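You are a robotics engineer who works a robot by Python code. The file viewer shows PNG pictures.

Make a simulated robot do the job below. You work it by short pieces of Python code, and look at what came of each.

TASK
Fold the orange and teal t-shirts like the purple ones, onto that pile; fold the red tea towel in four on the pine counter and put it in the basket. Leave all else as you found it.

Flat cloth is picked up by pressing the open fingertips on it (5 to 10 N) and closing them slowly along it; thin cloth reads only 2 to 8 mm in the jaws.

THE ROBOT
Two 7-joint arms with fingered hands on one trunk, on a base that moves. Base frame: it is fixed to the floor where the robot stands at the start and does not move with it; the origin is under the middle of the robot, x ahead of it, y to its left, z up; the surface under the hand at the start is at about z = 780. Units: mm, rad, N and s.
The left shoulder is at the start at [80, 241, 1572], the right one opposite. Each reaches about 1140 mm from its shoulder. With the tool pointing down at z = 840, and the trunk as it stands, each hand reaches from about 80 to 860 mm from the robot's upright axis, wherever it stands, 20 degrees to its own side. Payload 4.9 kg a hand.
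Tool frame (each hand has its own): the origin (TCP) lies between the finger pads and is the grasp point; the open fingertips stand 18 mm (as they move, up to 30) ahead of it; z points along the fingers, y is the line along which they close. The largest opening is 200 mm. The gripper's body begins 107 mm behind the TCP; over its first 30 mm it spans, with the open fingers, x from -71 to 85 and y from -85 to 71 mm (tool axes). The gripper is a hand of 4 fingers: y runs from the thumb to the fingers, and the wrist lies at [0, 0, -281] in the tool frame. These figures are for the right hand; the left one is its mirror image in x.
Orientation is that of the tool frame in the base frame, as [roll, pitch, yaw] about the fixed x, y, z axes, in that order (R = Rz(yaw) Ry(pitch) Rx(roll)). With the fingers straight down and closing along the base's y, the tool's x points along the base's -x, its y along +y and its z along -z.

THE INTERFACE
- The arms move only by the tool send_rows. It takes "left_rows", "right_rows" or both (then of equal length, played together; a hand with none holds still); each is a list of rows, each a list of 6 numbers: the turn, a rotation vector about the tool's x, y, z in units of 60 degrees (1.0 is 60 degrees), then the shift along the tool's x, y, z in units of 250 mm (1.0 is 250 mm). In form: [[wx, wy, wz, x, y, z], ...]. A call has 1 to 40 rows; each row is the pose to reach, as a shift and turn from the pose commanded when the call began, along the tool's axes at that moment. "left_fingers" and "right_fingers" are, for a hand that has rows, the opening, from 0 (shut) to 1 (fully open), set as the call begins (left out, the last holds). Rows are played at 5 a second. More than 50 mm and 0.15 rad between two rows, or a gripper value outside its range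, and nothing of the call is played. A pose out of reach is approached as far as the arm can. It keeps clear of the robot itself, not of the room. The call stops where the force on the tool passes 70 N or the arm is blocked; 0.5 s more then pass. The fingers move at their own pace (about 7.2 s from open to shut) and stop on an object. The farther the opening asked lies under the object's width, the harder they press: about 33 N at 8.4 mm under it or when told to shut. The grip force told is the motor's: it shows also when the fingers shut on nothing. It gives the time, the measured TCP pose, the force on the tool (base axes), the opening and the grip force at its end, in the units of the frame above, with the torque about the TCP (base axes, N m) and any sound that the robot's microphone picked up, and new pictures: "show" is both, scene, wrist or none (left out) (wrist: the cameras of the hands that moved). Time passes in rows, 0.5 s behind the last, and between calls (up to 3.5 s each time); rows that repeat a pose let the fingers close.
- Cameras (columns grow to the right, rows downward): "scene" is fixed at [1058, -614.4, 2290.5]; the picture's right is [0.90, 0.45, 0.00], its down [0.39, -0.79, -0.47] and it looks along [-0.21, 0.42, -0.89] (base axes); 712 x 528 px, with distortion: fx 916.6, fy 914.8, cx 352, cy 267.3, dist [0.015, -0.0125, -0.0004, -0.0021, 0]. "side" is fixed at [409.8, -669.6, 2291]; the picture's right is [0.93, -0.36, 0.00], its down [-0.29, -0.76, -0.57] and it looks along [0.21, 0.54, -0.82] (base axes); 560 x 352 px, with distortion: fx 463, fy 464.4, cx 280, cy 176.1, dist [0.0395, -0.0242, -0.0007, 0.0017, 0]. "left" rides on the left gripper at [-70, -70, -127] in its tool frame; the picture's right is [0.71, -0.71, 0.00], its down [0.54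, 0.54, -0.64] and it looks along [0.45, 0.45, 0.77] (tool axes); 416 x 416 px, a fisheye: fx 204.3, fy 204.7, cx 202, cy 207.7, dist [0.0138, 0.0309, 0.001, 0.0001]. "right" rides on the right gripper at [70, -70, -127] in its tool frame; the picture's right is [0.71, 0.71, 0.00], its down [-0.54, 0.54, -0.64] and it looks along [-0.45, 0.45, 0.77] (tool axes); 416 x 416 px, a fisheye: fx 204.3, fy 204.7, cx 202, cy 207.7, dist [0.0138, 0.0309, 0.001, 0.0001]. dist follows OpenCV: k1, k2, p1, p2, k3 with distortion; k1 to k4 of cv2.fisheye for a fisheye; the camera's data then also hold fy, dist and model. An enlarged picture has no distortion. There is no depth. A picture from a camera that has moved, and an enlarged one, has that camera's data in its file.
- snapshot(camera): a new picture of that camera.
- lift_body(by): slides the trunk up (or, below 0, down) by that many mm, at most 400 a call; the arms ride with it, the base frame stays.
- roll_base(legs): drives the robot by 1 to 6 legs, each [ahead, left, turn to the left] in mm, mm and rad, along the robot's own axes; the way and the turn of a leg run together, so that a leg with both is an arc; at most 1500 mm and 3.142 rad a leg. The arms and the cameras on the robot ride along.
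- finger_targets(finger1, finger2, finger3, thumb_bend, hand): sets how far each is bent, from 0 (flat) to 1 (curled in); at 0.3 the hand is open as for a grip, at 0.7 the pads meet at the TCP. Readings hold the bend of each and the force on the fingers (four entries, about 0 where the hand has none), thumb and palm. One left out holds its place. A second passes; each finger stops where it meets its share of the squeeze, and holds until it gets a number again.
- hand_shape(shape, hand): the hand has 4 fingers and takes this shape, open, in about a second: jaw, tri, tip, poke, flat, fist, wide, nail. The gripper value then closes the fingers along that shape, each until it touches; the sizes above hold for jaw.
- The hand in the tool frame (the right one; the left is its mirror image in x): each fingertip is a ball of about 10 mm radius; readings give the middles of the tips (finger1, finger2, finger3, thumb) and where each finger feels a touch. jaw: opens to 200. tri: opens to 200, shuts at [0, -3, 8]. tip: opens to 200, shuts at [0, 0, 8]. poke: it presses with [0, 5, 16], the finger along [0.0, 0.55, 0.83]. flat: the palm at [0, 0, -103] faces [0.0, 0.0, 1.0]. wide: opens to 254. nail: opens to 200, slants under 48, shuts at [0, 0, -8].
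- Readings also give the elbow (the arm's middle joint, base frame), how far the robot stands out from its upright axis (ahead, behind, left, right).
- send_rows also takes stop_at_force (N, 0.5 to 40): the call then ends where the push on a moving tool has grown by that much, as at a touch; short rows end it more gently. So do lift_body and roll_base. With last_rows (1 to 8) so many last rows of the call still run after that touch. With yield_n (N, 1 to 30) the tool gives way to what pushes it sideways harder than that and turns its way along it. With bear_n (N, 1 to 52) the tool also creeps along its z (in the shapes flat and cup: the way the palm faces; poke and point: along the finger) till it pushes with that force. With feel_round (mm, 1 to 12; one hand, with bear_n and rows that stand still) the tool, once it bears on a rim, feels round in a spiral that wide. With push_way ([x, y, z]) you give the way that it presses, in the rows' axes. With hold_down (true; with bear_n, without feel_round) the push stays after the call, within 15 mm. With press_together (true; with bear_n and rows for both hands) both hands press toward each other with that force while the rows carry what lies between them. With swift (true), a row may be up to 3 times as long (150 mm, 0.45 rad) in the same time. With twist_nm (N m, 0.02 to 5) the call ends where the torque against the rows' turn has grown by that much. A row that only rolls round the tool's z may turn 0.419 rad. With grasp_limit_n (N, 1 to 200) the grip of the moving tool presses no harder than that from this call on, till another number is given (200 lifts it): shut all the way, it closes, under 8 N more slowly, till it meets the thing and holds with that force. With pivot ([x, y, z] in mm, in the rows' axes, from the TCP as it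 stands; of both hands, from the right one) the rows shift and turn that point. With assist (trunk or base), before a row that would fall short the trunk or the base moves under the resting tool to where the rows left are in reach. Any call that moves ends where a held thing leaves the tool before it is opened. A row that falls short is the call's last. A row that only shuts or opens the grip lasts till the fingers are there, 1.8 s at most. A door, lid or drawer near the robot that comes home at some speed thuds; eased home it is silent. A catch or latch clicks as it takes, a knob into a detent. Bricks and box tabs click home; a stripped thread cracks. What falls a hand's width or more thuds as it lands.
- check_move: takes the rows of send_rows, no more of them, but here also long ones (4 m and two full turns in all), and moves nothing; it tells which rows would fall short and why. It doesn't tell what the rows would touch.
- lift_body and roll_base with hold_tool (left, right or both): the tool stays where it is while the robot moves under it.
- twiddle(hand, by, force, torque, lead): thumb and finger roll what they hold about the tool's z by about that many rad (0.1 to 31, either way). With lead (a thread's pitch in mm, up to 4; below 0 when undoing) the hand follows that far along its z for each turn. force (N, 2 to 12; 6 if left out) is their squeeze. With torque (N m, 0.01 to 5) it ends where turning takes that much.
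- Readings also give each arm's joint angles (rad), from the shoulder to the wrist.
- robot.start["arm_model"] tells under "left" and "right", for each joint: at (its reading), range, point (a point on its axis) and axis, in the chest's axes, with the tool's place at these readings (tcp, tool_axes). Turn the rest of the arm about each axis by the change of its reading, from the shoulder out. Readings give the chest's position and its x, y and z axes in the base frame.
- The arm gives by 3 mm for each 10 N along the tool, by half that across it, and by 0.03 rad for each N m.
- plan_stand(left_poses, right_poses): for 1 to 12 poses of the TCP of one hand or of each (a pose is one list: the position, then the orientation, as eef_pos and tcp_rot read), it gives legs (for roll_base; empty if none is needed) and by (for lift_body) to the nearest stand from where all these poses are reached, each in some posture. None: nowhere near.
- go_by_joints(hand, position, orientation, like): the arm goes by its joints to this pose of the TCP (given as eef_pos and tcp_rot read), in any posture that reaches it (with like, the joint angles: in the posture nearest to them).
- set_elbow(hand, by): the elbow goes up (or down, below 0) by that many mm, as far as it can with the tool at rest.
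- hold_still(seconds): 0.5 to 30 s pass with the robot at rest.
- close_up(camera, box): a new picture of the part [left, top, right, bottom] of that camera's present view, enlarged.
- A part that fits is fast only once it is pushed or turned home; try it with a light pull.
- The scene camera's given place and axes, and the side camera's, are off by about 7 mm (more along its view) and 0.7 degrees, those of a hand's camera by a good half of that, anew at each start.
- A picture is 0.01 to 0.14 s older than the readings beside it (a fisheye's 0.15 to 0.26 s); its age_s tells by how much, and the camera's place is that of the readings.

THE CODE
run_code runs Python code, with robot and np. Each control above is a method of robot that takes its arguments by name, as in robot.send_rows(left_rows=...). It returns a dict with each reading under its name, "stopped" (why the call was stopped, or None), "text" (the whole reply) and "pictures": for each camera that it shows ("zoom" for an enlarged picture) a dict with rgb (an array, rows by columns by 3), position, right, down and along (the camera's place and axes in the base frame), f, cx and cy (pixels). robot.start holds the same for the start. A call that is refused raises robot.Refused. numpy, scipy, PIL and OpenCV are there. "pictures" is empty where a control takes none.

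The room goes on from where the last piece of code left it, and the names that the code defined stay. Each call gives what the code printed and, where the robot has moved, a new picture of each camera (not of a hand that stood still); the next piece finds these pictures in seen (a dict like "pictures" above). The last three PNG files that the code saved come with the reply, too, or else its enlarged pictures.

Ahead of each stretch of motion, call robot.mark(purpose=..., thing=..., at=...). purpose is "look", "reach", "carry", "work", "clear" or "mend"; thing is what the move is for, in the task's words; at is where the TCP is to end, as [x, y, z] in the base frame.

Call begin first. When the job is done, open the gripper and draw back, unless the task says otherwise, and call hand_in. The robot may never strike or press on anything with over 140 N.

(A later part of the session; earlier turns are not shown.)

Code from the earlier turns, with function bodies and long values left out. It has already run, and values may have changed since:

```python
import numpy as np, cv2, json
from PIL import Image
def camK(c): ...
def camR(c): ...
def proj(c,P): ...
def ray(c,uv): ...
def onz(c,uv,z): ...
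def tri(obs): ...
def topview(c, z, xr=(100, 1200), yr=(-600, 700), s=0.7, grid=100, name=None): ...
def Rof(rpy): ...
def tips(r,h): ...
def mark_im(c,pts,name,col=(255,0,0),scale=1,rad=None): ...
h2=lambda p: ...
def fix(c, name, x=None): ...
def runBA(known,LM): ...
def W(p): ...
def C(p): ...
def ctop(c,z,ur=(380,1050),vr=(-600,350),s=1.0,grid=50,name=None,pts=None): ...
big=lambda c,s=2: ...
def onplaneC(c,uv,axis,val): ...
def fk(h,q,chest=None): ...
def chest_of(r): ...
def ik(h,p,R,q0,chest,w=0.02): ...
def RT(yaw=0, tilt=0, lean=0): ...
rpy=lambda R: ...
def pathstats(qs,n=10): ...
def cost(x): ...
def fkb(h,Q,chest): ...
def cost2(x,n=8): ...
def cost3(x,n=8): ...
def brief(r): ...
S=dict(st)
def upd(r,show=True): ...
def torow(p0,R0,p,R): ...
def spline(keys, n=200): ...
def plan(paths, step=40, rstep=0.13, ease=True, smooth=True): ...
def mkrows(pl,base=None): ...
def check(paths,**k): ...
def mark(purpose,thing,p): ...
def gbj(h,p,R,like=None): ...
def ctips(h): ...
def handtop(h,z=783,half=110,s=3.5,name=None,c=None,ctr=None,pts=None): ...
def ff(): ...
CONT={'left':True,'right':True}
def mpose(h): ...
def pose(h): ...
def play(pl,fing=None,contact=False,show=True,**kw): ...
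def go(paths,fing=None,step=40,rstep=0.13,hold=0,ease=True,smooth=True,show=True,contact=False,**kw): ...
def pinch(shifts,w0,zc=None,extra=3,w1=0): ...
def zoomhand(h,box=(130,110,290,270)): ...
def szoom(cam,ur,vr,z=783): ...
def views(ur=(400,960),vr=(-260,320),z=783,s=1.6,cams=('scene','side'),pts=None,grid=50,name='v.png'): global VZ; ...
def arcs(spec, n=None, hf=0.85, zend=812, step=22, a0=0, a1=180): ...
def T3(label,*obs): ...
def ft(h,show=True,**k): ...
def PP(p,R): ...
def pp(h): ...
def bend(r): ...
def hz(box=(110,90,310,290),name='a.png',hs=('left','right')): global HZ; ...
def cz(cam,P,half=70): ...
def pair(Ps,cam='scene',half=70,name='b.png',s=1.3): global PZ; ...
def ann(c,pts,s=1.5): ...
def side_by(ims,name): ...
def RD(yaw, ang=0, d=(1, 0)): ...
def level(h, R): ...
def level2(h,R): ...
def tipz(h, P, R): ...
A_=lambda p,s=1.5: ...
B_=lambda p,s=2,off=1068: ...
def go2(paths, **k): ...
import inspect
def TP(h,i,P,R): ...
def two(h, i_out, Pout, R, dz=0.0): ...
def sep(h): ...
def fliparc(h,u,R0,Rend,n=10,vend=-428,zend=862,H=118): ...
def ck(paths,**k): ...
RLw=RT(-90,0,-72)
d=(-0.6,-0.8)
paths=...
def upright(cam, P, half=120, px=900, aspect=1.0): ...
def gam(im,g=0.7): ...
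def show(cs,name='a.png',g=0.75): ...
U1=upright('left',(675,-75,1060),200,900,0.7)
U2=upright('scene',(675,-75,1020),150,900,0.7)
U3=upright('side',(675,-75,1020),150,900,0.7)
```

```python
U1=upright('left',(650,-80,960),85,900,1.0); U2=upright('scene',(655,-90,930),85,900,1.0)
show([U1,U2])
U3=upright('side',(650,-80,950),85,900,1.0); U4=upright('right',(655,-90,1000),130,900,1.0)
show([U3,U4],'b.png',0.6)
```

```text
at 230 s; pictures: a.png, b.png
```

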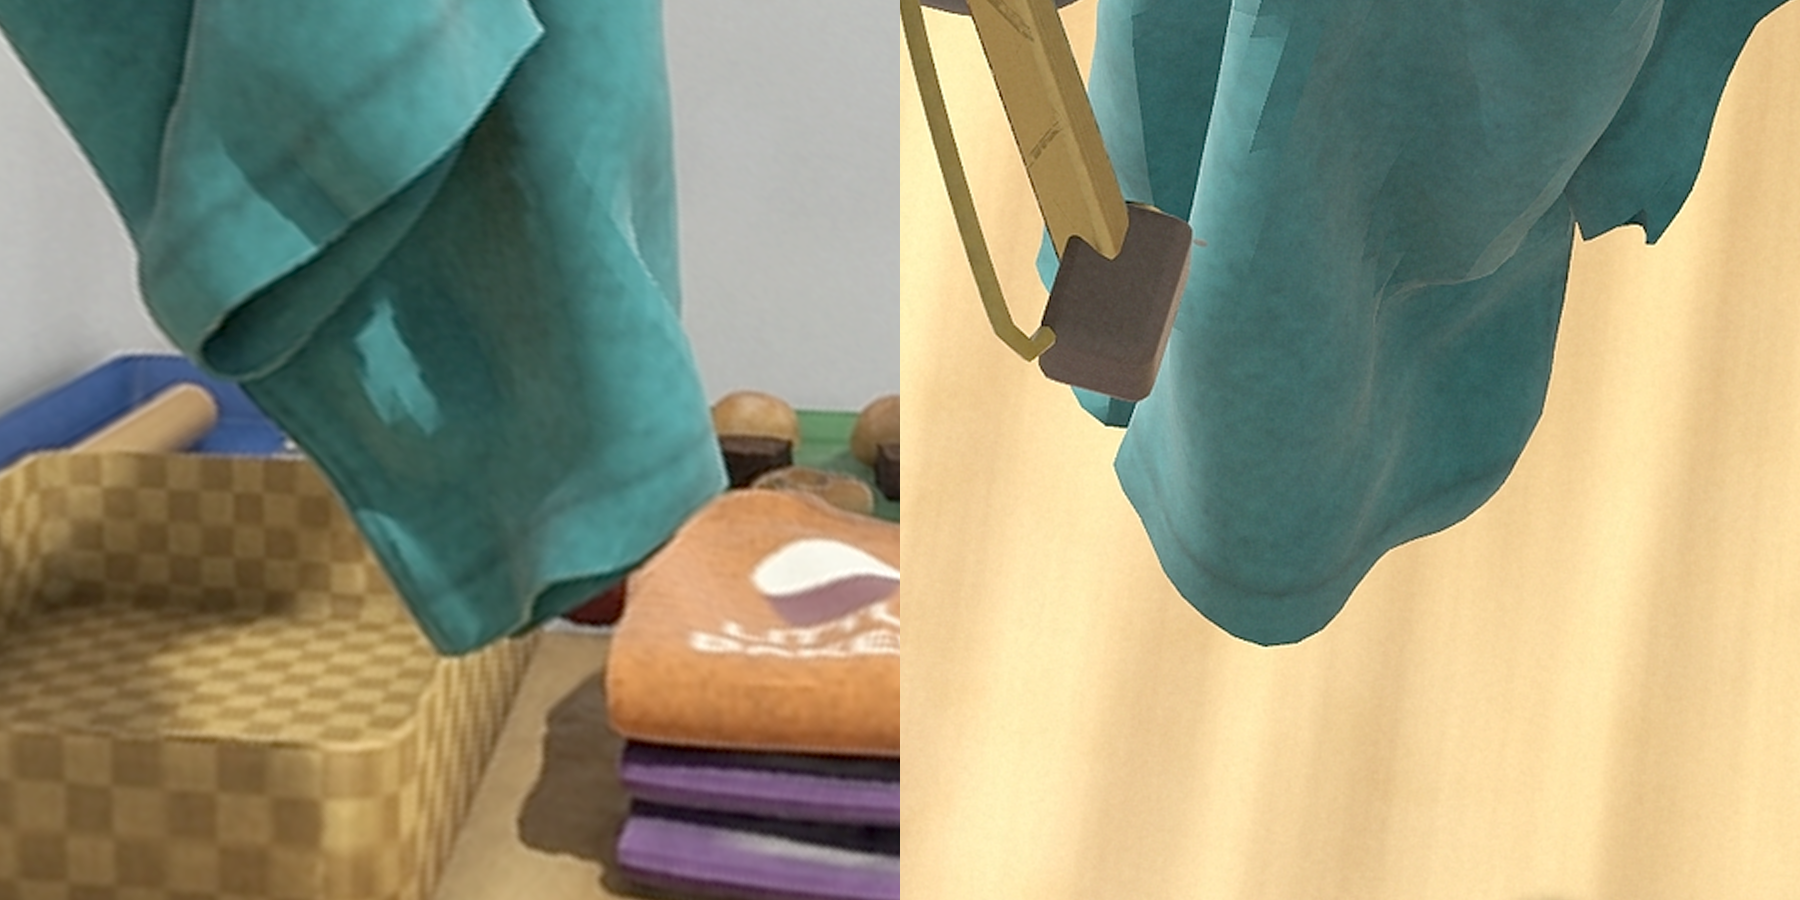

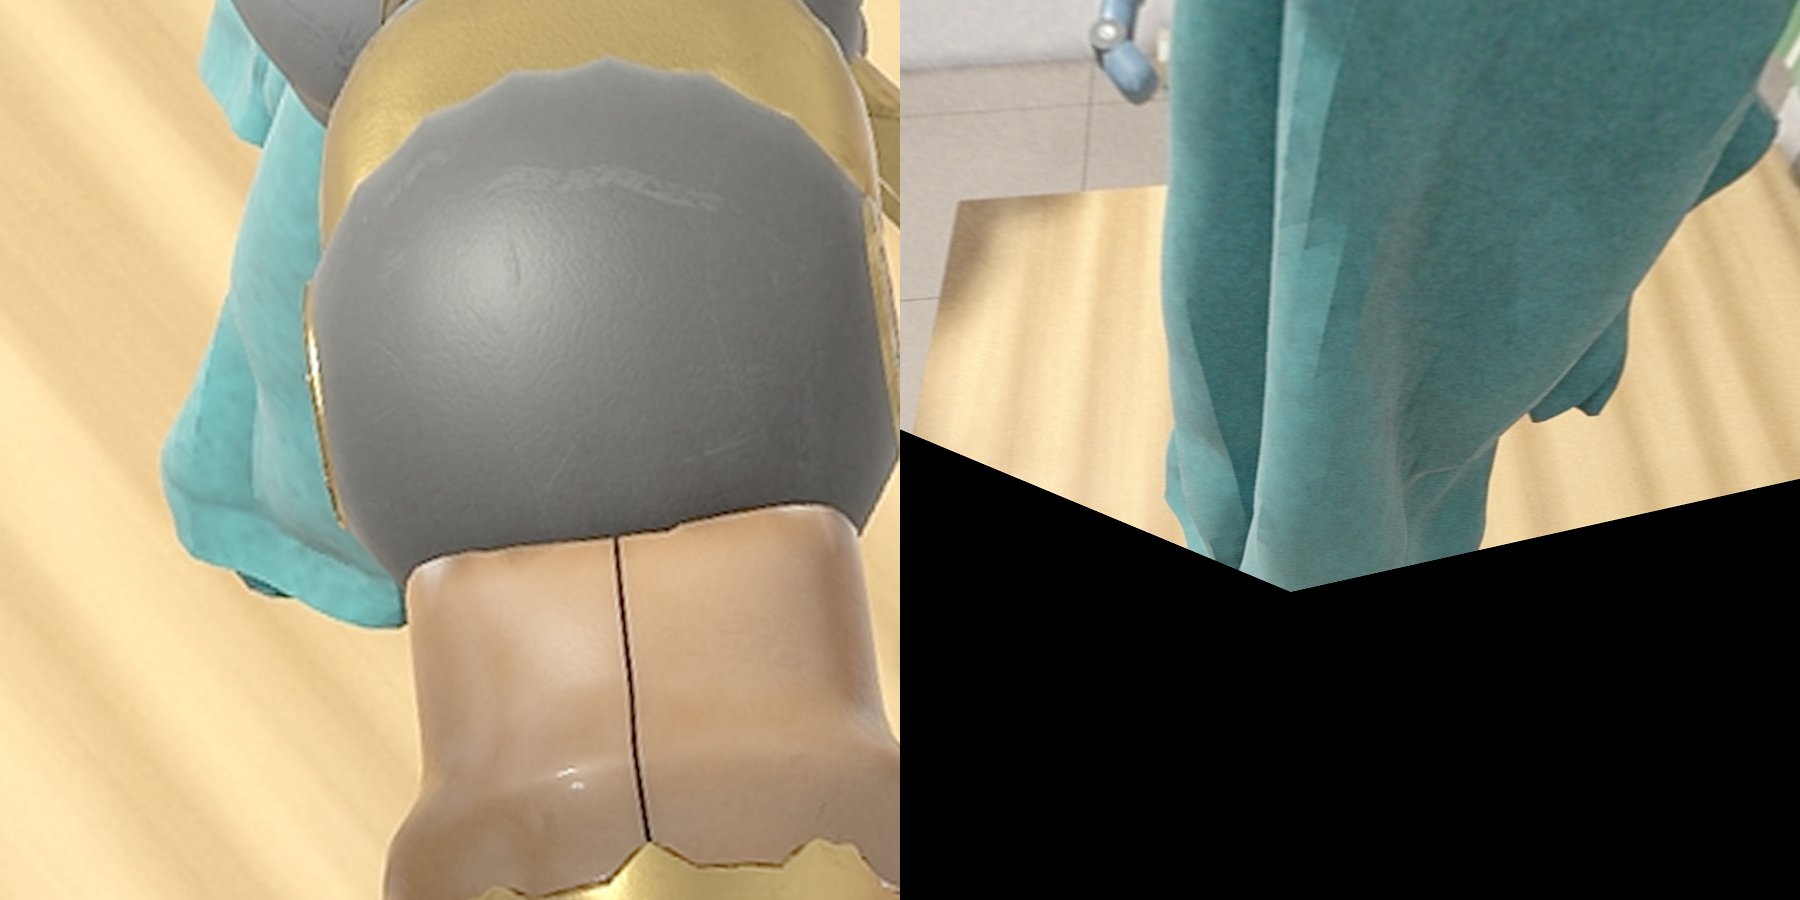

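```python
T3('low corner',(U1,(450,655)),(U3,(265,597)))
T3('low corner b',(U1,(450,655)),(U2,(215,425)))
T3('fold',(U1,(725,490)),(U3,(165,460)),(U2,(140,270)))
T3('fold b',(U1,(725,490)),(U3,(185,555)),(U2,(175,390)))
T3('front low',(U3,(380,628)),(U2,(370,645)))
T3('front corner',(U3,(295,597)),(U2,(215,465)))
T3('cuff corner',(U1,(545,32)),(U3,(255,148)))
print(C(U1['position']))
for v in (-50,-70,-90,-110,-130):
    d=C(ray(U1,(450,655))[0]); p=C(U1['position']); q=p+d*(v-p[1])/d[1]; print(np.round(q),np.round(proj(U2,W(q))),np.round(proj(U3,W(q))))
```

```text
low corner [631.6 -65.1 918.6] [16.7 16.7]
low corner b [629.2 -78.8 920.7] [20.2 20.2]
fold [597.6 -63.8 958.8] [0.5 9.2 8.9]
fold b [598.7 -81.4 951.2] [ 2.8 11.6 12.4]
front low [642.2 -75.7 861.8] [14.9 14.9]
front corner [612.3 -85.4 926.1] [8.3 8.3]
cuff corner [ 627.9  -51.9 1037.7] [1. 1.]
[ 579.05261054  309.19010439 1045.65884941]
[645. -50. 929.] [415. 273.] [333. 419.]
[648. -70. 923.] [424. 380.] [411. 497.]
[652. -90. 916.] [433. 488.] [489. 576.]
[ 655. -110.  910.] [443. 596.] [567. 655.]
[ 659. -130.  903.] [452. 705.] [646. 733.]
at 230 s; pictures: none, as the robot has not moved
```

```python
RLw=RD(-110,74,(0.34,0.94))
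for yaw in (135,125):
    paths={'right':[PP((560,-25,1235),RD(75,60,(-0.2,-0.98))),PP((450,20,1242),RD(105,35,(0,-1))),PP((405,30,1250),RD(yaw,10,(0,-1)))],
       'left':[PP((570,235,940),RT(-95,0,-72)),PP((510,250,945),RD(-103,73,(0.2,0.98))),PP((480,255,945),RLw)]}
    print(yaw,ck(paths))
print([j['range'] for j in robot.start['arm_model']['right']['joints']] if 'joints' in robot.start['arm_model']['right'] else robot.start['arm_model']['right'].keys())
```

```text
135 15 rows: every row is in reach
125 14 rows: every row is in reach
dict_keys(['at', 'range', 'point', 'axis', 'slides', 'tcp', 'tool_axes'])
at 230 s; pictures: scene, side
```

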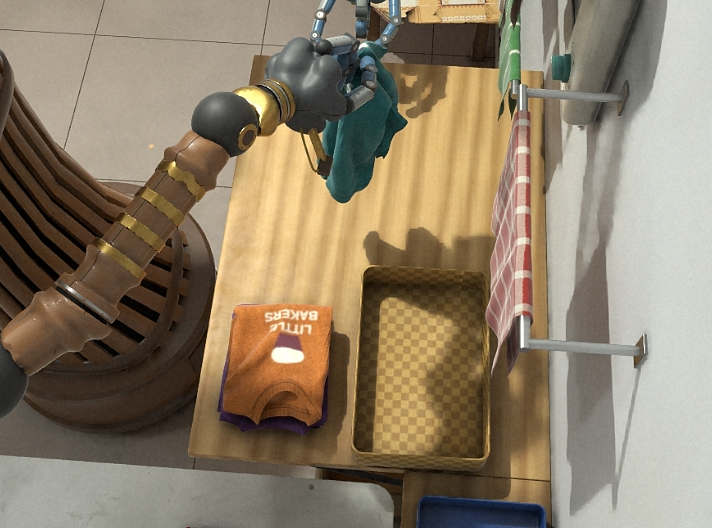

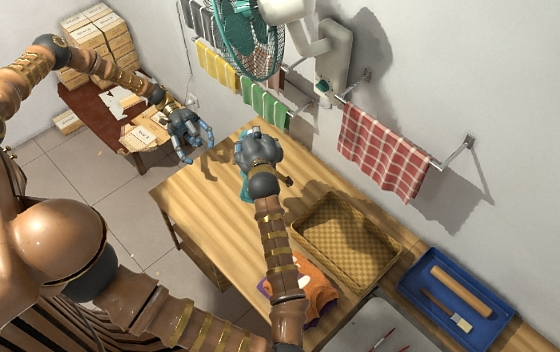

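```python
paths={'right':[PP((560,-25,1235),RD(75,60,(-0.2,-0.98))),PP((450,20,1242),RD(105,35,(0,-1))),PP((405,30,1250),RD(135,10,(0,-1)))],
       'left':[PP((570,235,940),RT(-95,0,-72)),PP((510,250,945),RD(-103,73,(0.2,0.98))),PP((480,255,945),RLw)]}
mark('carry','teal t-shirt: present a hem corner to the left hand',(405,30,1250))
r=go(paths,step=32,rstep=0.12)
print(sep('right'))
```

```text
15 rows
t=233.3 stopped=None
 left C=[482.8 261.2 946.9] F=[-1.6  0.4  1.2] w=92.7 gf=0.0 q=[ 1.14  1.26 -2.3   1.36 -0.39  1.32  2.41] elb=[ 284.  597. 1317.]
 right C=[ 405.5   27.4 1257.5] F=[ 1.4 -0.8 -0.3] w=57.0 gf=0.1 q=[ 0.51  1.86 -1.56  2.4   1.72 -1.2  -2.03] elb=[ 483. -423. 1611.]
20.6
at 233 s; pictures: scene, right, left, side
```

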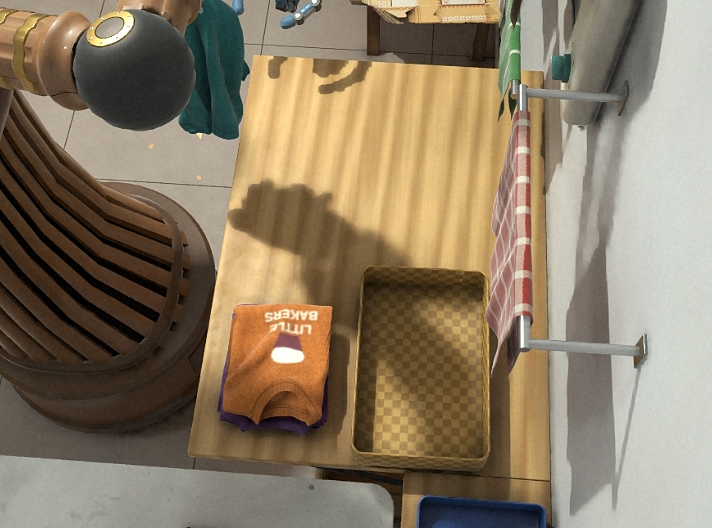

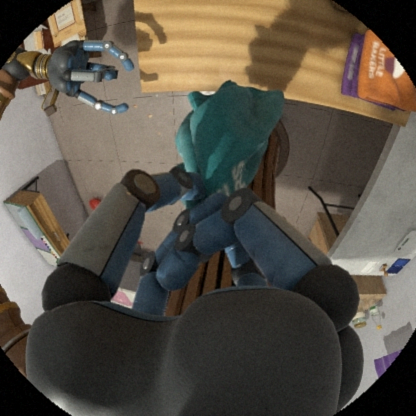

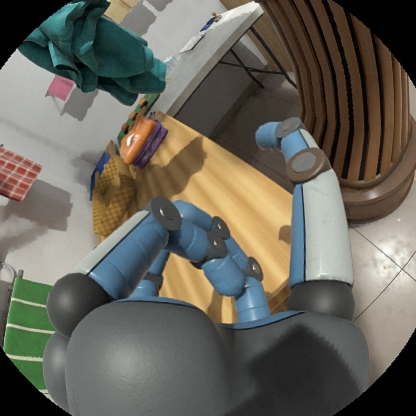

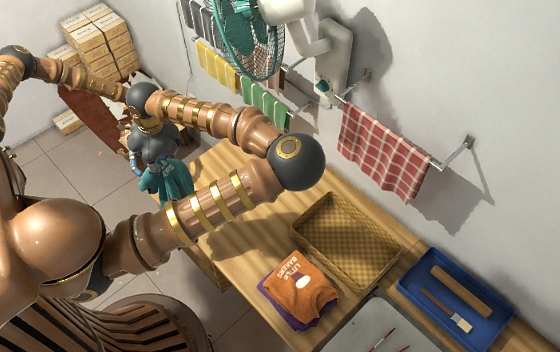

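```python
U1=upright('left',(405,30,985),110,900,0.8); U2=upright('scene',(405,30,960),110,900,0.7); U3=upright('side',(405,30,960),110,900,0.7)
show([U1,U2,U3])
```

```text
at 235 s; pictures: a.png
```

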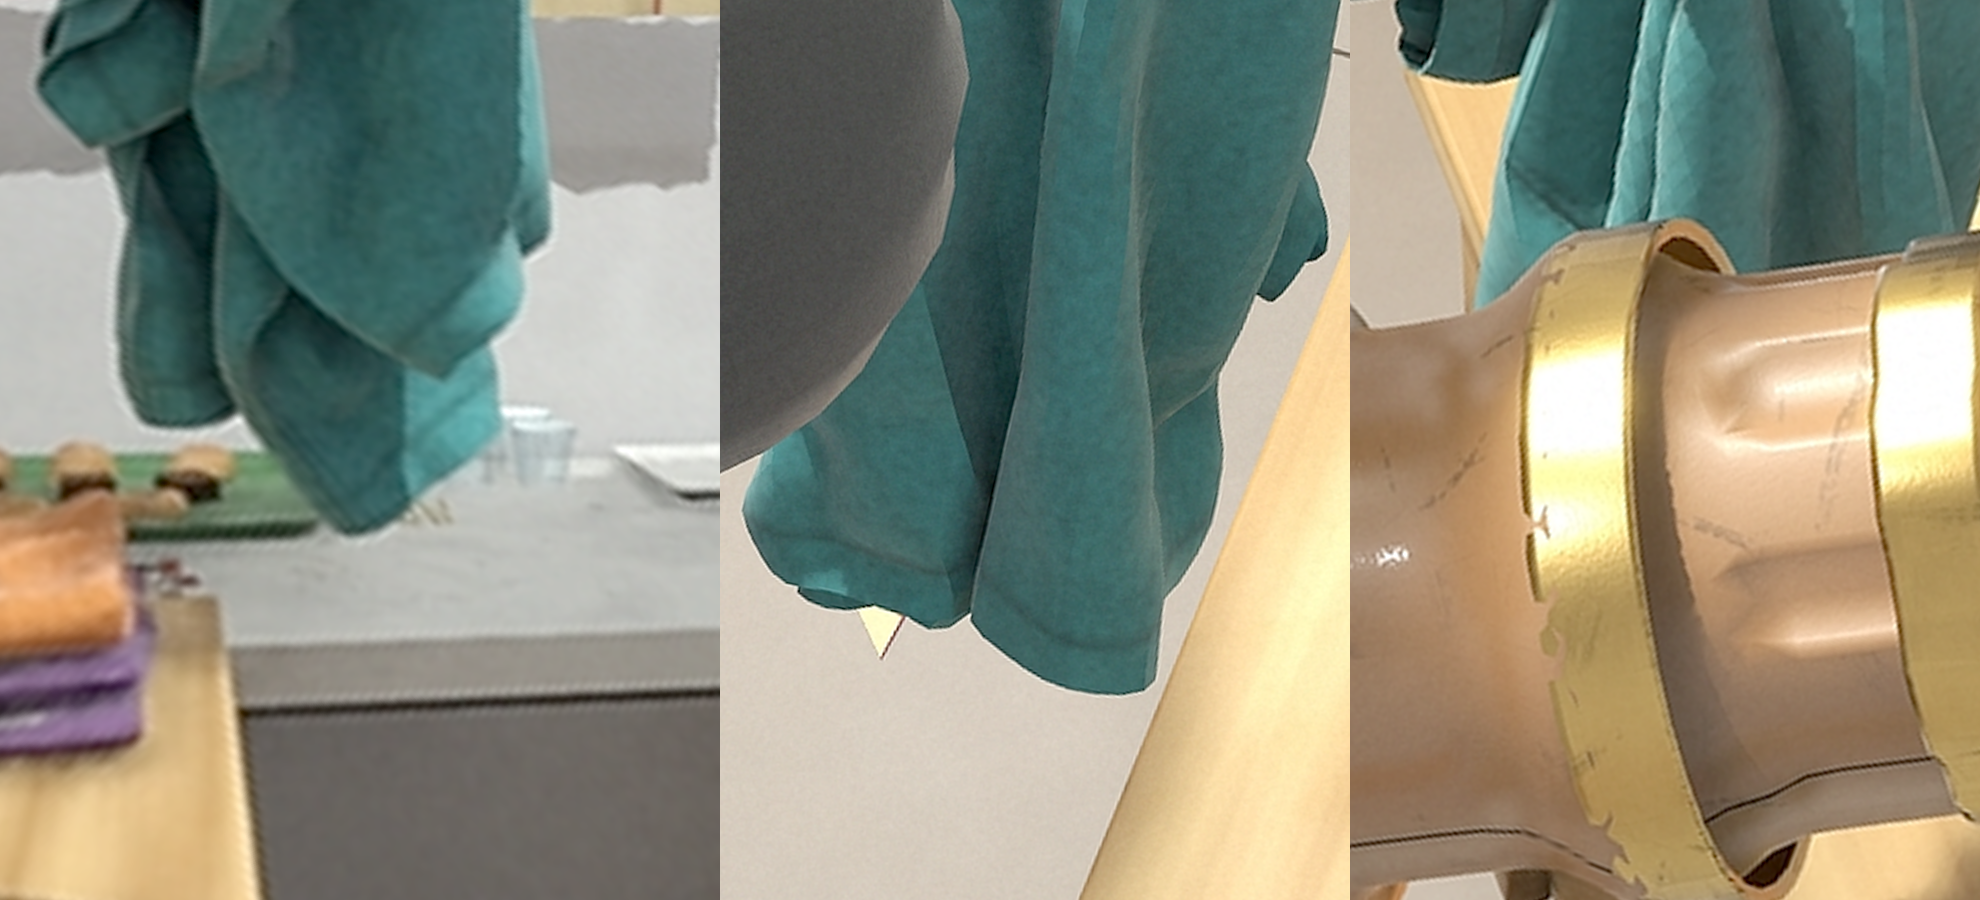

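```python
T3('low corner',(U1,(352,535)),(U2,(105,606)))
T3('fold',(U1,(500,435)),(U2,(25,515)))
T3('far low',(U1,(150,425)),(U2,(425,692)))
T3('S cuff',(U1,(88,148)),(U2,(552,300)))
p=C(U1['position']); print(p)
for nm,uv in (('corner',(352,535)),('cuff',(445,378))):
  d=C(ray(U1,uv)[0])
  for v in (100,80,60,40,20,0):
    q=p+d*(v-p[1])/d[1]; print(nm,np.round(q),np.round(proj(U2,W(q))),np.round(proj(U3,W(q))))
U4=upright('right',(400,40,1000),130,900,1.0)
U5=upright('left',(400,40,1100),200,900,0.8)
show([U4,U5],'b.png',0.6)
```

```text
low corner [385.4 -30.1 952.9] [14.4 14.4]
fold [353.8 -26.5 979. ] [3.3 3.3]
far low [456.9 -45.  979.7] [0.5 0.5]
S cuff [ 468.    15.9 1057.6] [0.7 0.7]
[ 452.11158453  382.80187431 1051.1037986 ]
corner [416. 100. 981.] [447. 198.] [264. 167.]
corner [413.  80. 976.] [412. 267.] [280. 244.]
corner [411.  60. 971.] [376. 337.] [297. 322.]
corner [408.  40. 966.] [341. 407.] [314. 400.]
corner [406.  20. 961.] [305. 478.] [331. 479.]
corner [403.   0. 956.] [268. 550.] [349. 559.]
cuff [ 398.  100. 1012.] [377.  98.] [191. 114.]
cuff [ 394.   80. 1009.] [337. 160.] [203. 188.]
cuff [ 390.   60. 1007.] [295. 223.] [214. 264.]
cuff [ 386.   40. 1004.] [253. 287.] [226. 340.]
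cuff [ 382.   20. 1001.] [211. 351.] [238. 417.]
cuff [378.   0. 998.] [169. 416.] [250. 495.]
at 235 s; pictures: b.png
```

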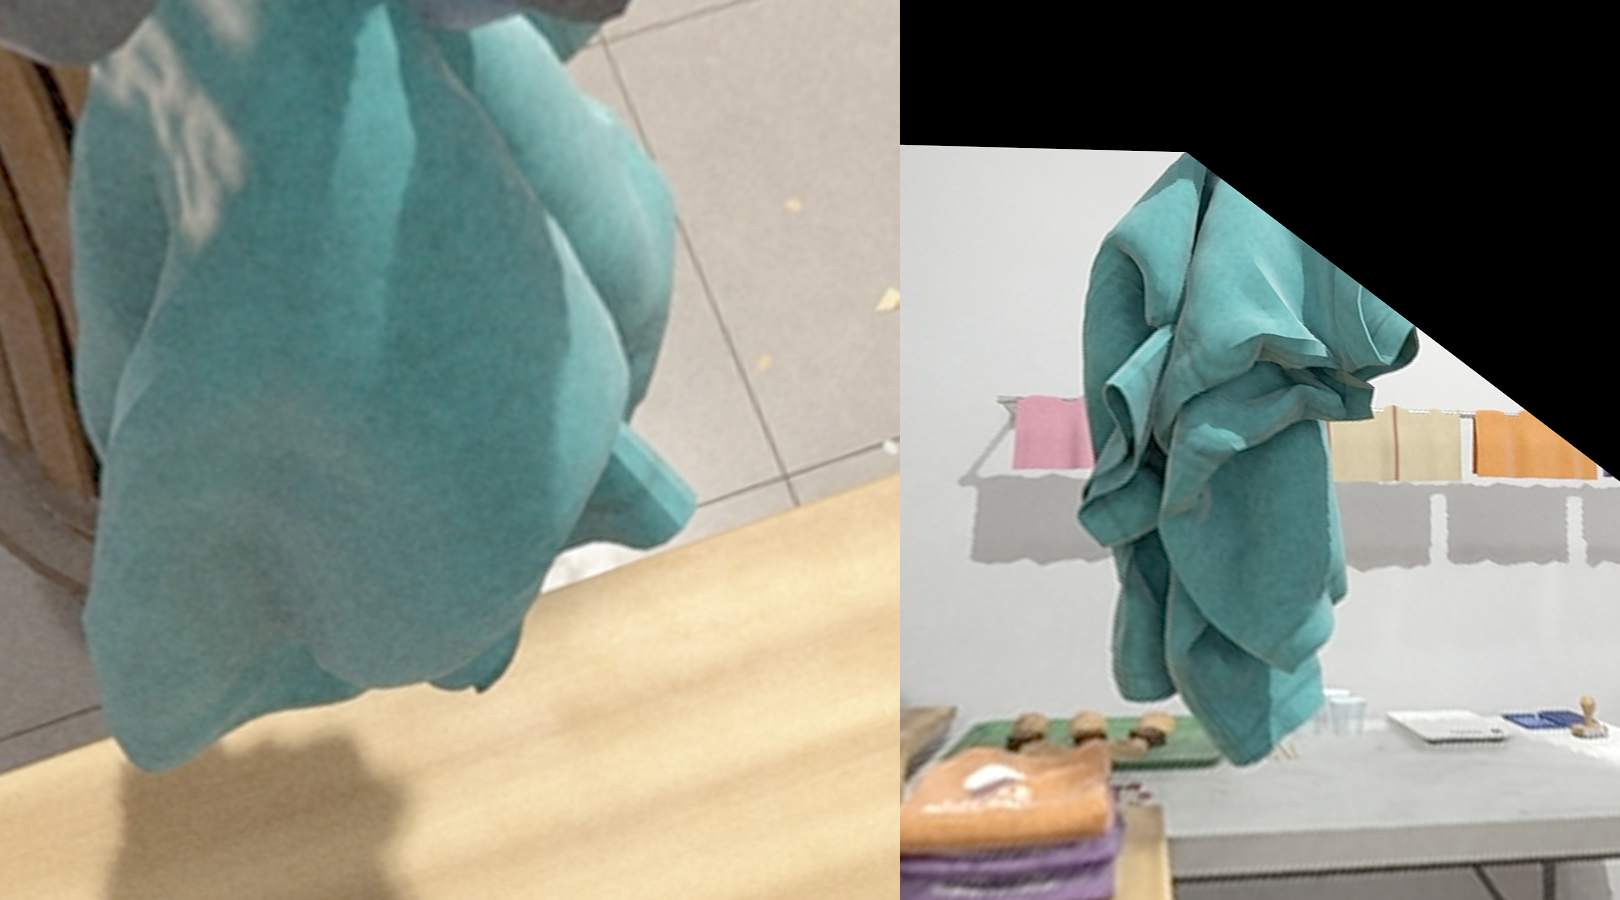

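```python
hd=np.radians(72); d=(np.cos(hd),np.sin(hd))
RLg=RD(-108,98,d)
tgt=np.array([431,8,962.])
paths={'right':[PP((405,30,1250),RD(180,10,(0,-1)))],'left':[PP(tgt-125*RLg[:,2],RLg)]}
print(ck(paths,step=25,rstep=0.1)); print(np.round(RLg,2))
```

```text
8 rows: every row is in reach
[[-0.04  0.95 -0.31]
 [-0.13 -0.31 -0.94]
 [-0.99 -0.    0.14]]
at 235 s; pictures: scene, side
```

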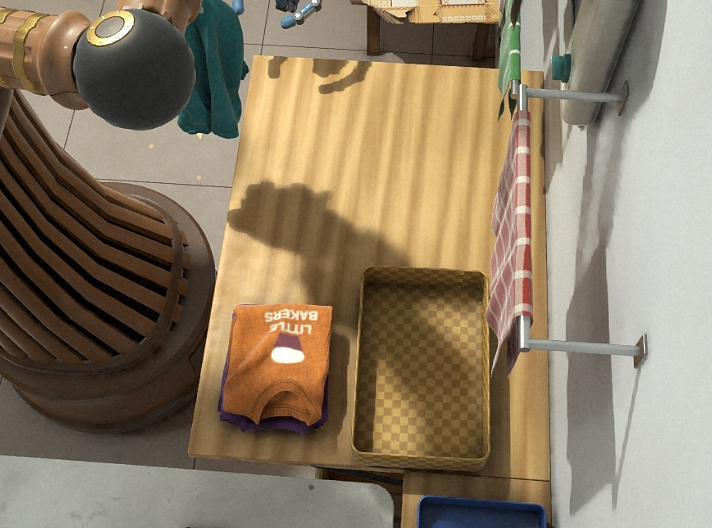

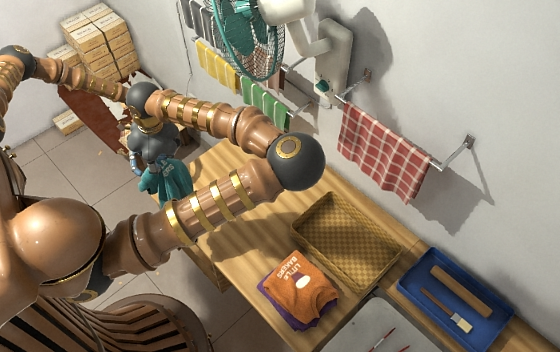

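```python
mark('reach','teal t-shirt: hem corner',tgt)
r=go(paths,step=25,rstep=0.1)
ft('left',thumb_bend=bend(32),finger2=bend(28))
r=upd(robot.hold_still(seconds=0.5),False); print(S['left_fingertips'],S['left_bend'])
```

```text
8 rows
t=237.2 stopped=None
 left C=[471.2 133.7 944.7] F=[ 0.1 -1.1  1.2] w=92.7 gf=0.1 q=[ 1.04  0.96 -2.24  1.18 -0.22  1.5   2.36] elb=[ 290.  516. 1203.]
 right C=[ 405.    29.5 1258.7] F=[ 0.9 -1.  -0.1] w=57.4 gf=0.1 q=[ 0.5   1.82 -1.53  2.4   1.7  -1.26 -2.8 ] elb=[ 491. -420. 1592.]
t 238.5 left [[26.3, 0.1, -61.4], [0.0, 30.6, 7.9], [-14.9, 0.6, -32.1], [-0.4, -30.7, 7.3]] [1.0, 0.62, 0.88, 0.61] [0.0, 0.0, 0.0, 0.0, 0.0, 0.1] gf 0.0 w 65.7 F [-0.3 -1.4  0.5] z 944.5
[[26.3, 0.1, -61.4], [0.0, 30.6, 7.9], [-14.9, 0.6, -32.1], [0.1, -29.1, 6.3]] [1.0, 0.62, 0.88, 0.62]
at 239 s; pictures: scene, right, left, side
```

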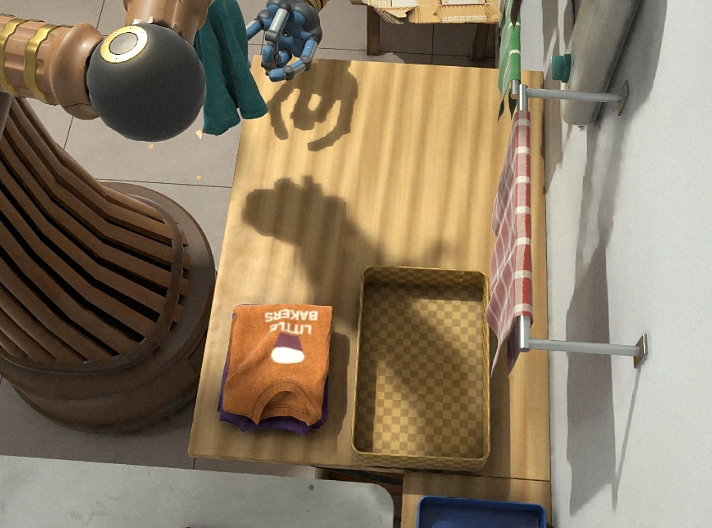

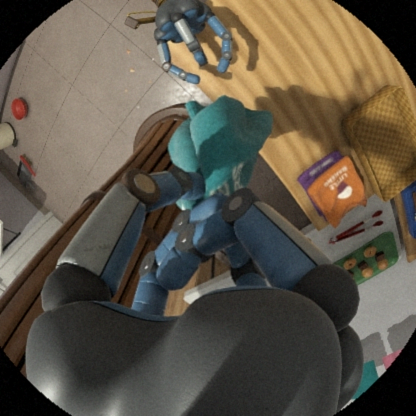

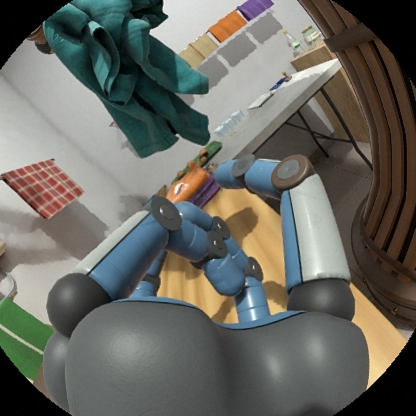

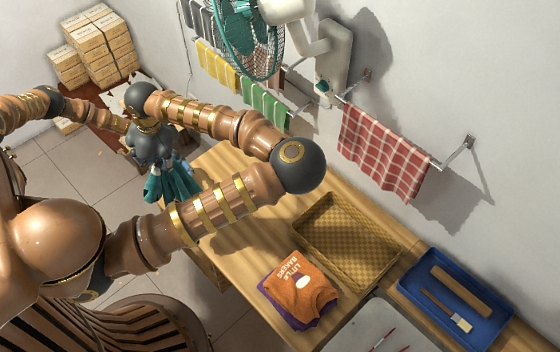

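```python
U1=upright('left',(425,10,985),100,900,0.8); U2=upright('scene',(425,10,970),100,900,0.7); U3=upright('right',(425,10,970),120,900,0.7)
show([U1,U2,U3],g=0.65)
```

```text
at 239 s; pictures: a.png
```

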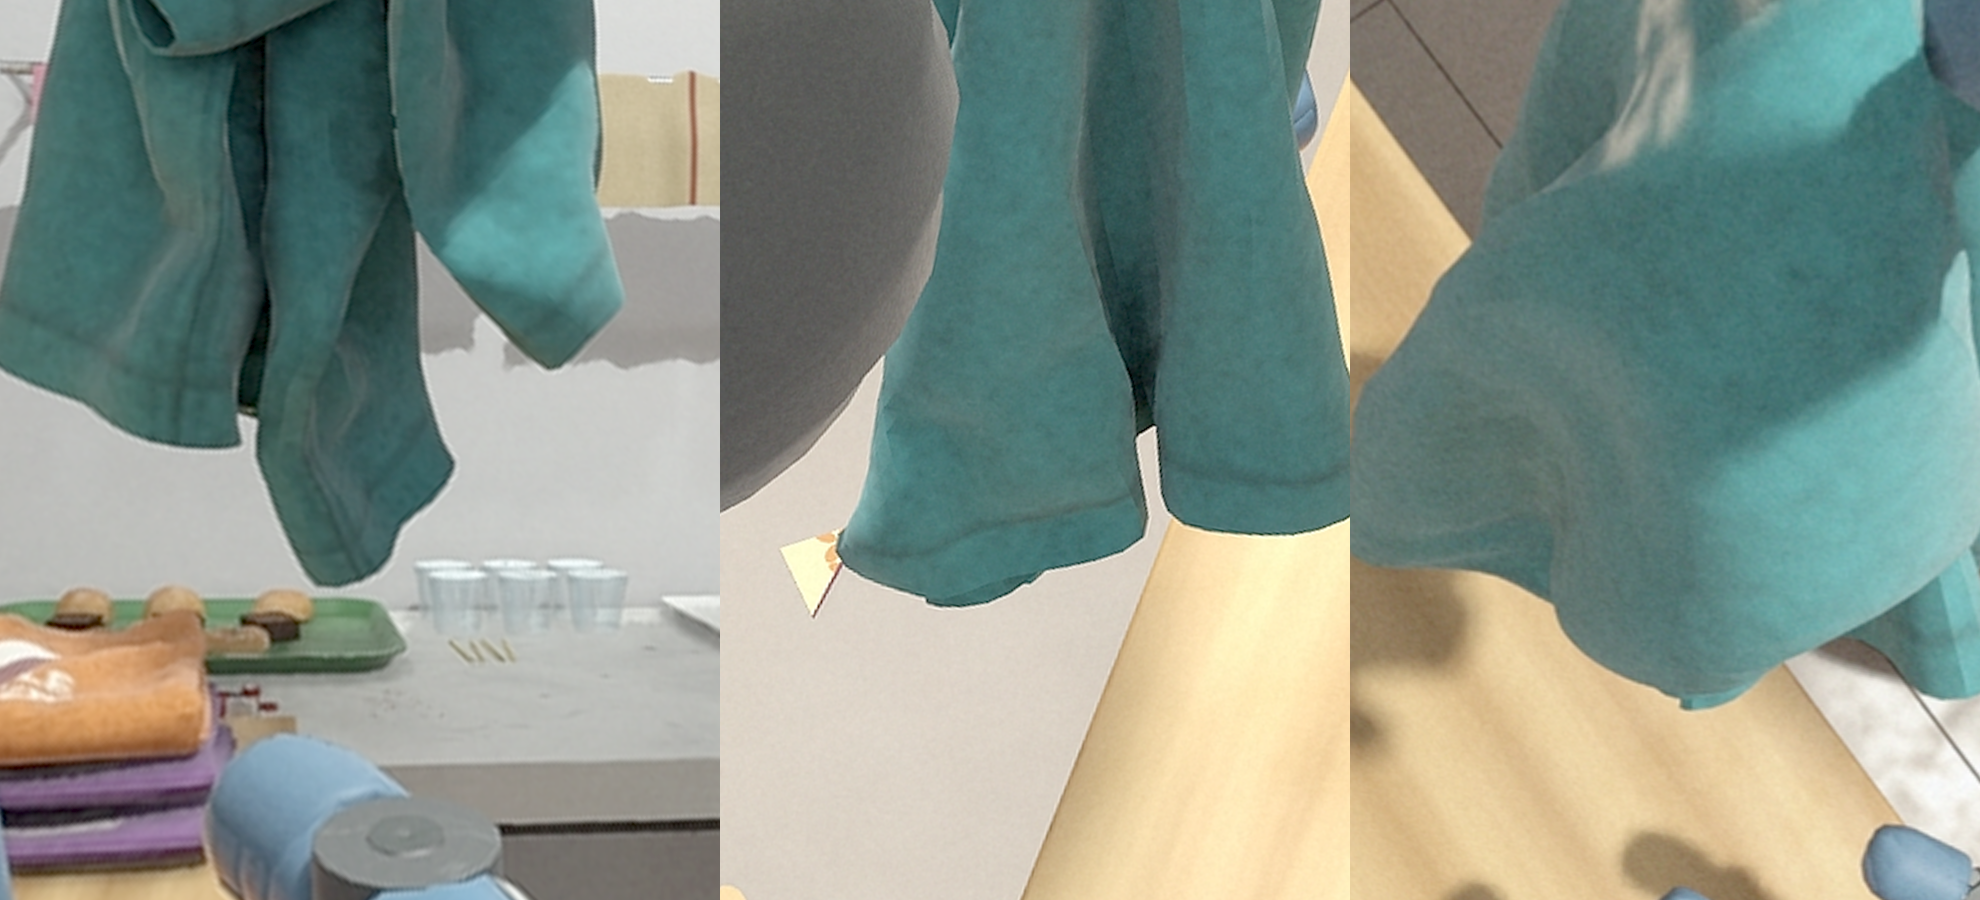

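```python
T3('B low',(U1,(325,585)),(U2,(250,605)))
T3('B low b',(U1,(380,570)),(U2,(208,600)))
T3('B fold',(U1,(455,462)),(U2,(118,548)))
T3('far lobe',(U1,(0,365)),(U2,(630,520)))
p=C(U1['position']); print(p)
for nm,uv in (('corner',(345,583)),('seam up',(305,440)),('S seam',(190,445))):
  d=C(ray(U1,uv)[0])
  for v in (60,40,20,0,-20):
    q=p+d*(v-p[1])/d[1]; print(nm,np.round(q),np.round(proj(U2,W(q))),np.round(proj(U3,W(q))))
U4=upright('left',(425,10,985),55,900,1.0); U5=upright('side',(425,10,985),100,900,1.0)
show([U4,U5],'b.png',0.65)
```

```text
B low [425.7 -23.  951.2] [5.4 5.4]
B low b [414.3 -26.  953.8] [2.7 2.7]
B fold [395.5 -36.7 980. ] [0.7 0.7]
far lobe [ 505.5  -12.4 1004.3] [2.1 2.1]
[448.18488781 286.84300584 996.92057322]
corner [432.  60. 963.] [412. 311.] [406. 619.]
corner [431.  40. 960.] [379. 384.] [365. 557.]
corner [429.  20. 957.] [346. 457.] [325. 497.]
corner [428.   0. 954.] [312. 531.] [286. 438.]
corner [426. -20. 951.] [279. 606.] [248. 381.]
seam up [439.  60. 989.] [444. 245.] [388. 627.]
seam up [438.  40. 988.] [414. 313.] [343. 562.]
seam up [438.  20. 988.] [383. 381.] [298. 497.]
seam up [437.   0. 987.] [352. 450.] [255. 434.]
seam up [436. -20. 986.] [321. 520.] [212. 372.]
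S seam [460.  60. 988.] [532. 270.] [322. 677.]
S seam [461.  40. 987.] [511. 340.] [271. 615.]
S seam [462.  20. 987.] [489. 410.] [221. 554.]
S seam [463.   0. 986.] [466. 482.] [172. 494.]
S seam [464. -20. 985.] [444. 555.] [124. 436.]
at 239 s; pictures: b.png
```

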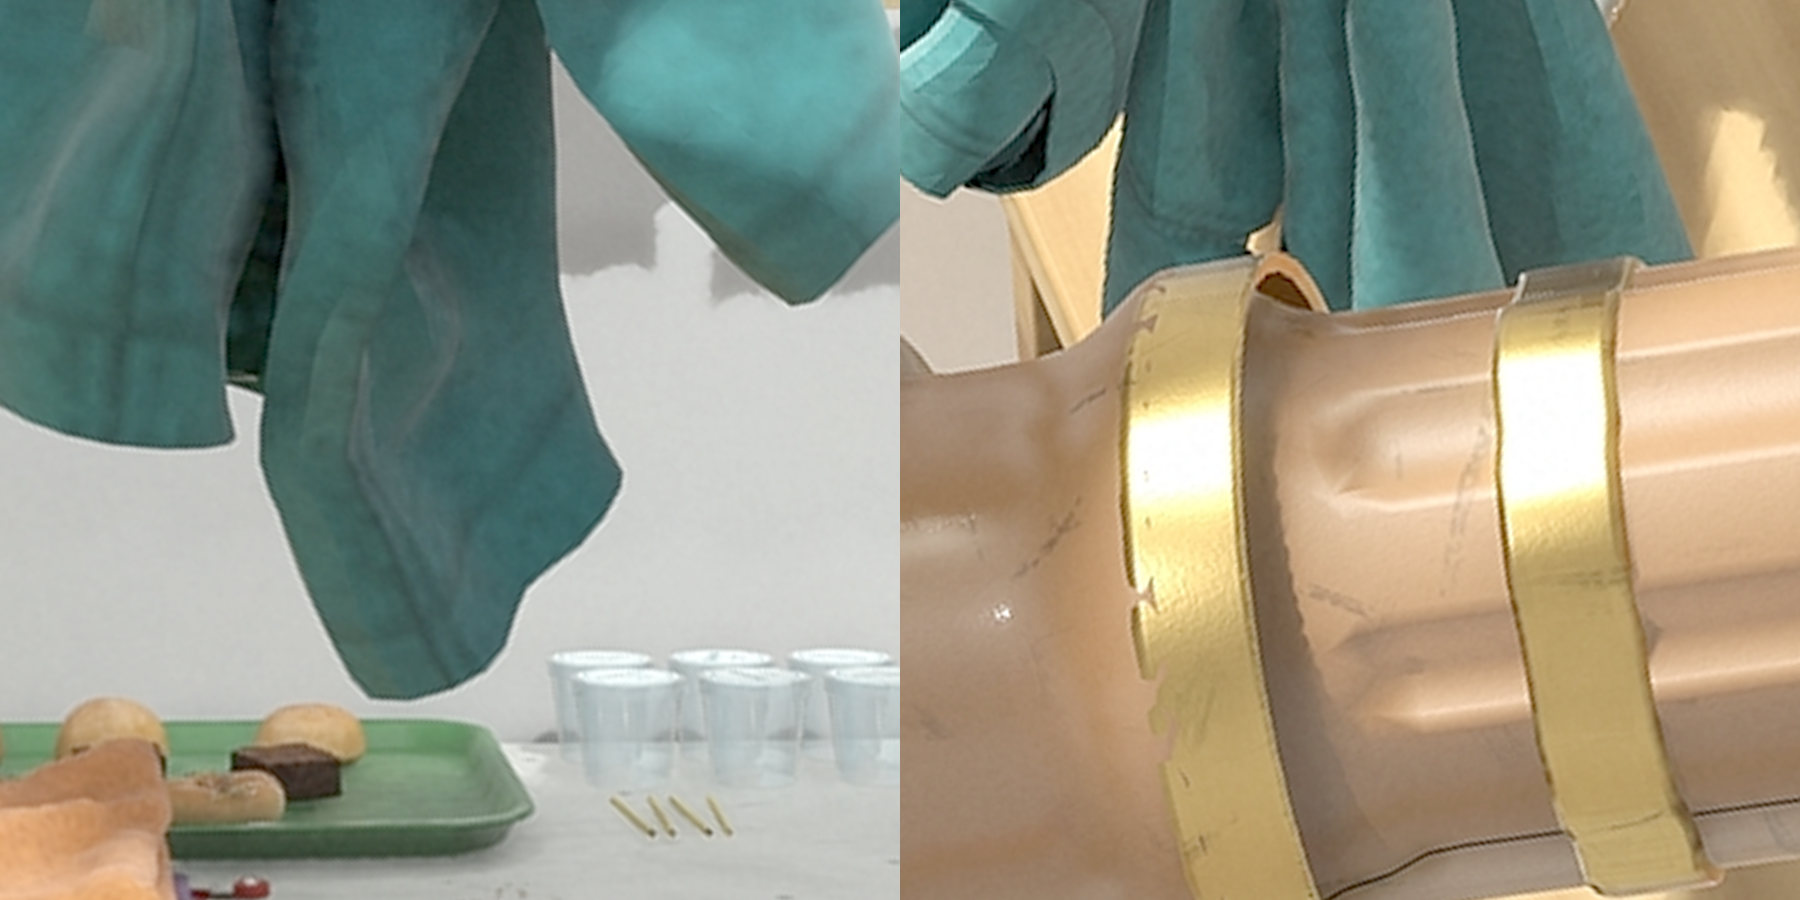

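```python
hd=np.radians(76); d=(np.cos(hd),np.sin(hd))
RLg=RD(-104,110,d)
tgt=np.array([423,-33,969.])
paths={'left':[PP(tgt-42*RLg[:,2],RLg)]}
print(ck(paths,step=28))
Uold=U4
r=go(paths,step=28)
U1=upright('left',(425,-20,975),55,900,1.0); U2=upright('scene',(425,-20,970),70,900,1.0)
show([U1,U2],g=0.65)
print(np.round(ctips('left')))
```

```text
5 rows: every row is in reach
5 rows
t=240.5 stopped=None
 left C=[434.8  11.3 951.7] F=[-2.8 -0.3  0.5] w=63.5 gf=0.1 q=[ 1.03  0.76 -2.22  1.25 -0.18  1.4   2.31] elb=[ 261.  462. 1140.]
 right C=[ 405.3   28.4 1257.9] F=[ 1.6 -0.6  0.7] w=57.4 gf=0.0 q=[ 0.5   1.82 -1.53  2.4   1.7  -1.25 -2.8 ] elb=[ 490. -421. 1592.]
[[447.  59. 906.]
 [463.  -3. 954.]
 [444.  45. 955.]
 [405.  13. 954.]]
at 241 s; pictures: scene, left, side, a.png
```

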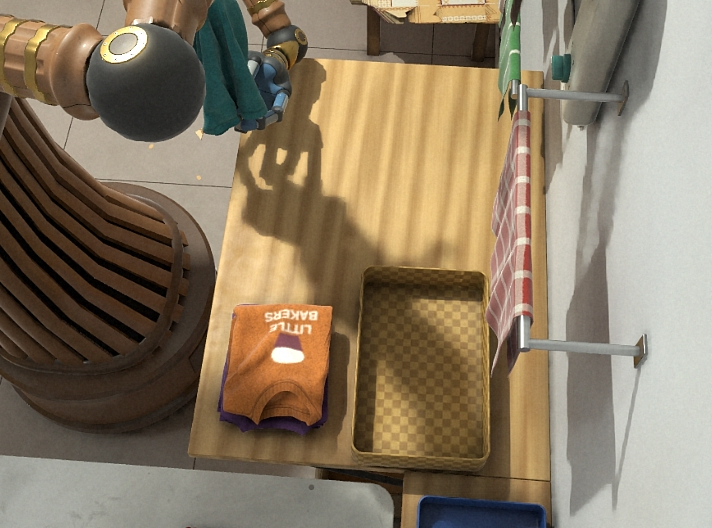

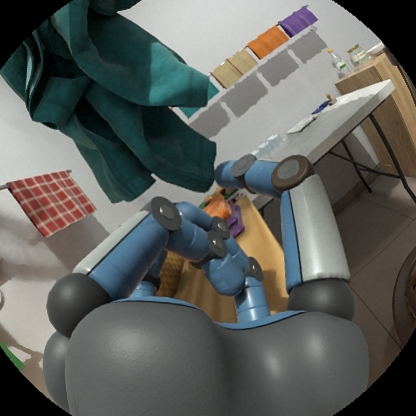

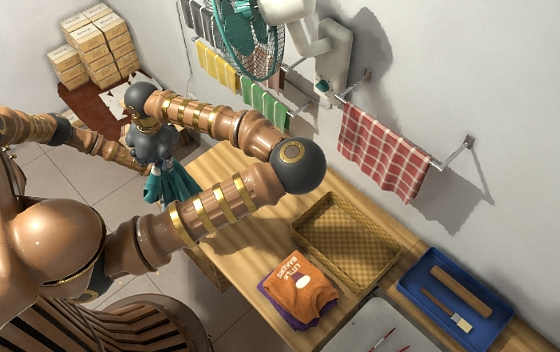

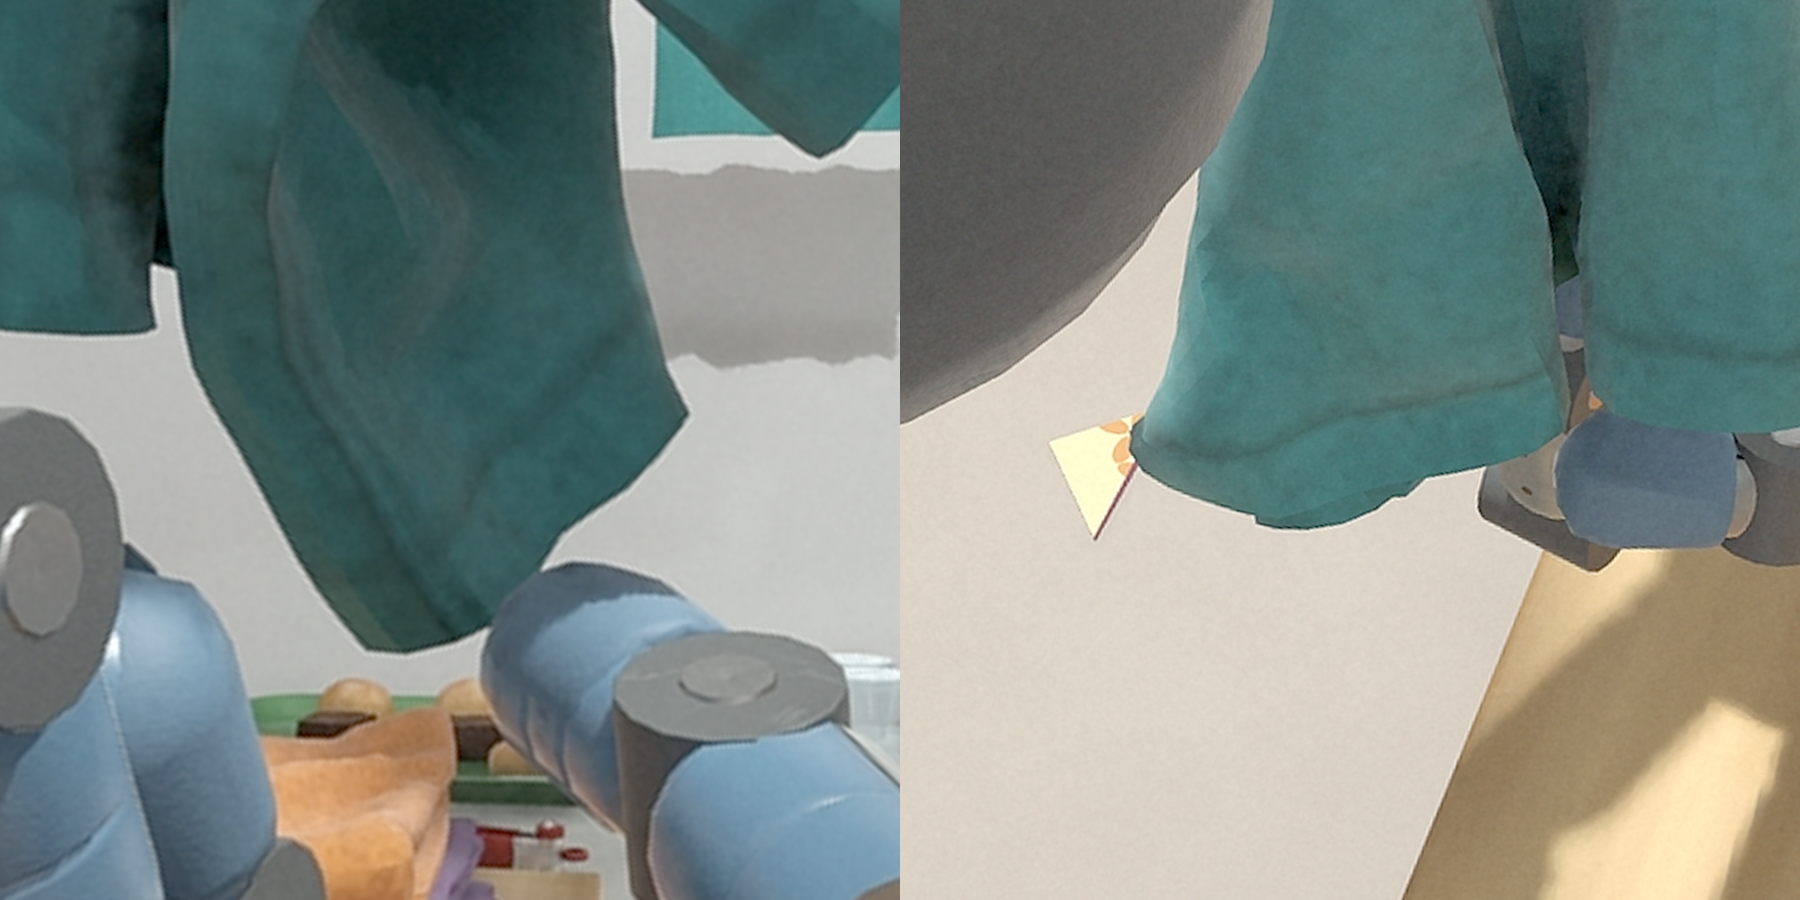

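```python
T3('seam end',(Uold,(455,675)),(U1,(460,632)))
T3('left corner',(Uold,(368,697)),(U1,(368,649)))
T3('seam kink',(Uold,(350,455)),(U1,(287,352)))
T3('left kink',(Uold,(263,465)),(U1,(192,372)))
T3('fold',(Uold,(623,472)),(U1,(690,412)),(U2,(232,440)))
T3('right notch',(Uold,(525,590)),(U1,(560,537)))
T3('S corner',(Uold,(235,440)),(U1,(155,328)))
```

```text
seam end [422.6 -10.9 954. ] [0.3 0.3]
left corner [434.  -13.4 951.2] [0. 0.]
seam kink [437.4  14.7 984.7] [0.1 0.1]
left kink [447.9  12.3 983.2] [0.2 0.2]
fold [395.5 -36.2 979.9] [0.7 0.1 0.7]
right notch [411.7 -24.3 964.1] [0. 0.]
S corner [450.9  15.7 986.9] [0.4 0.4]
at 241 s; pictures: none, as the robot has not moved
```

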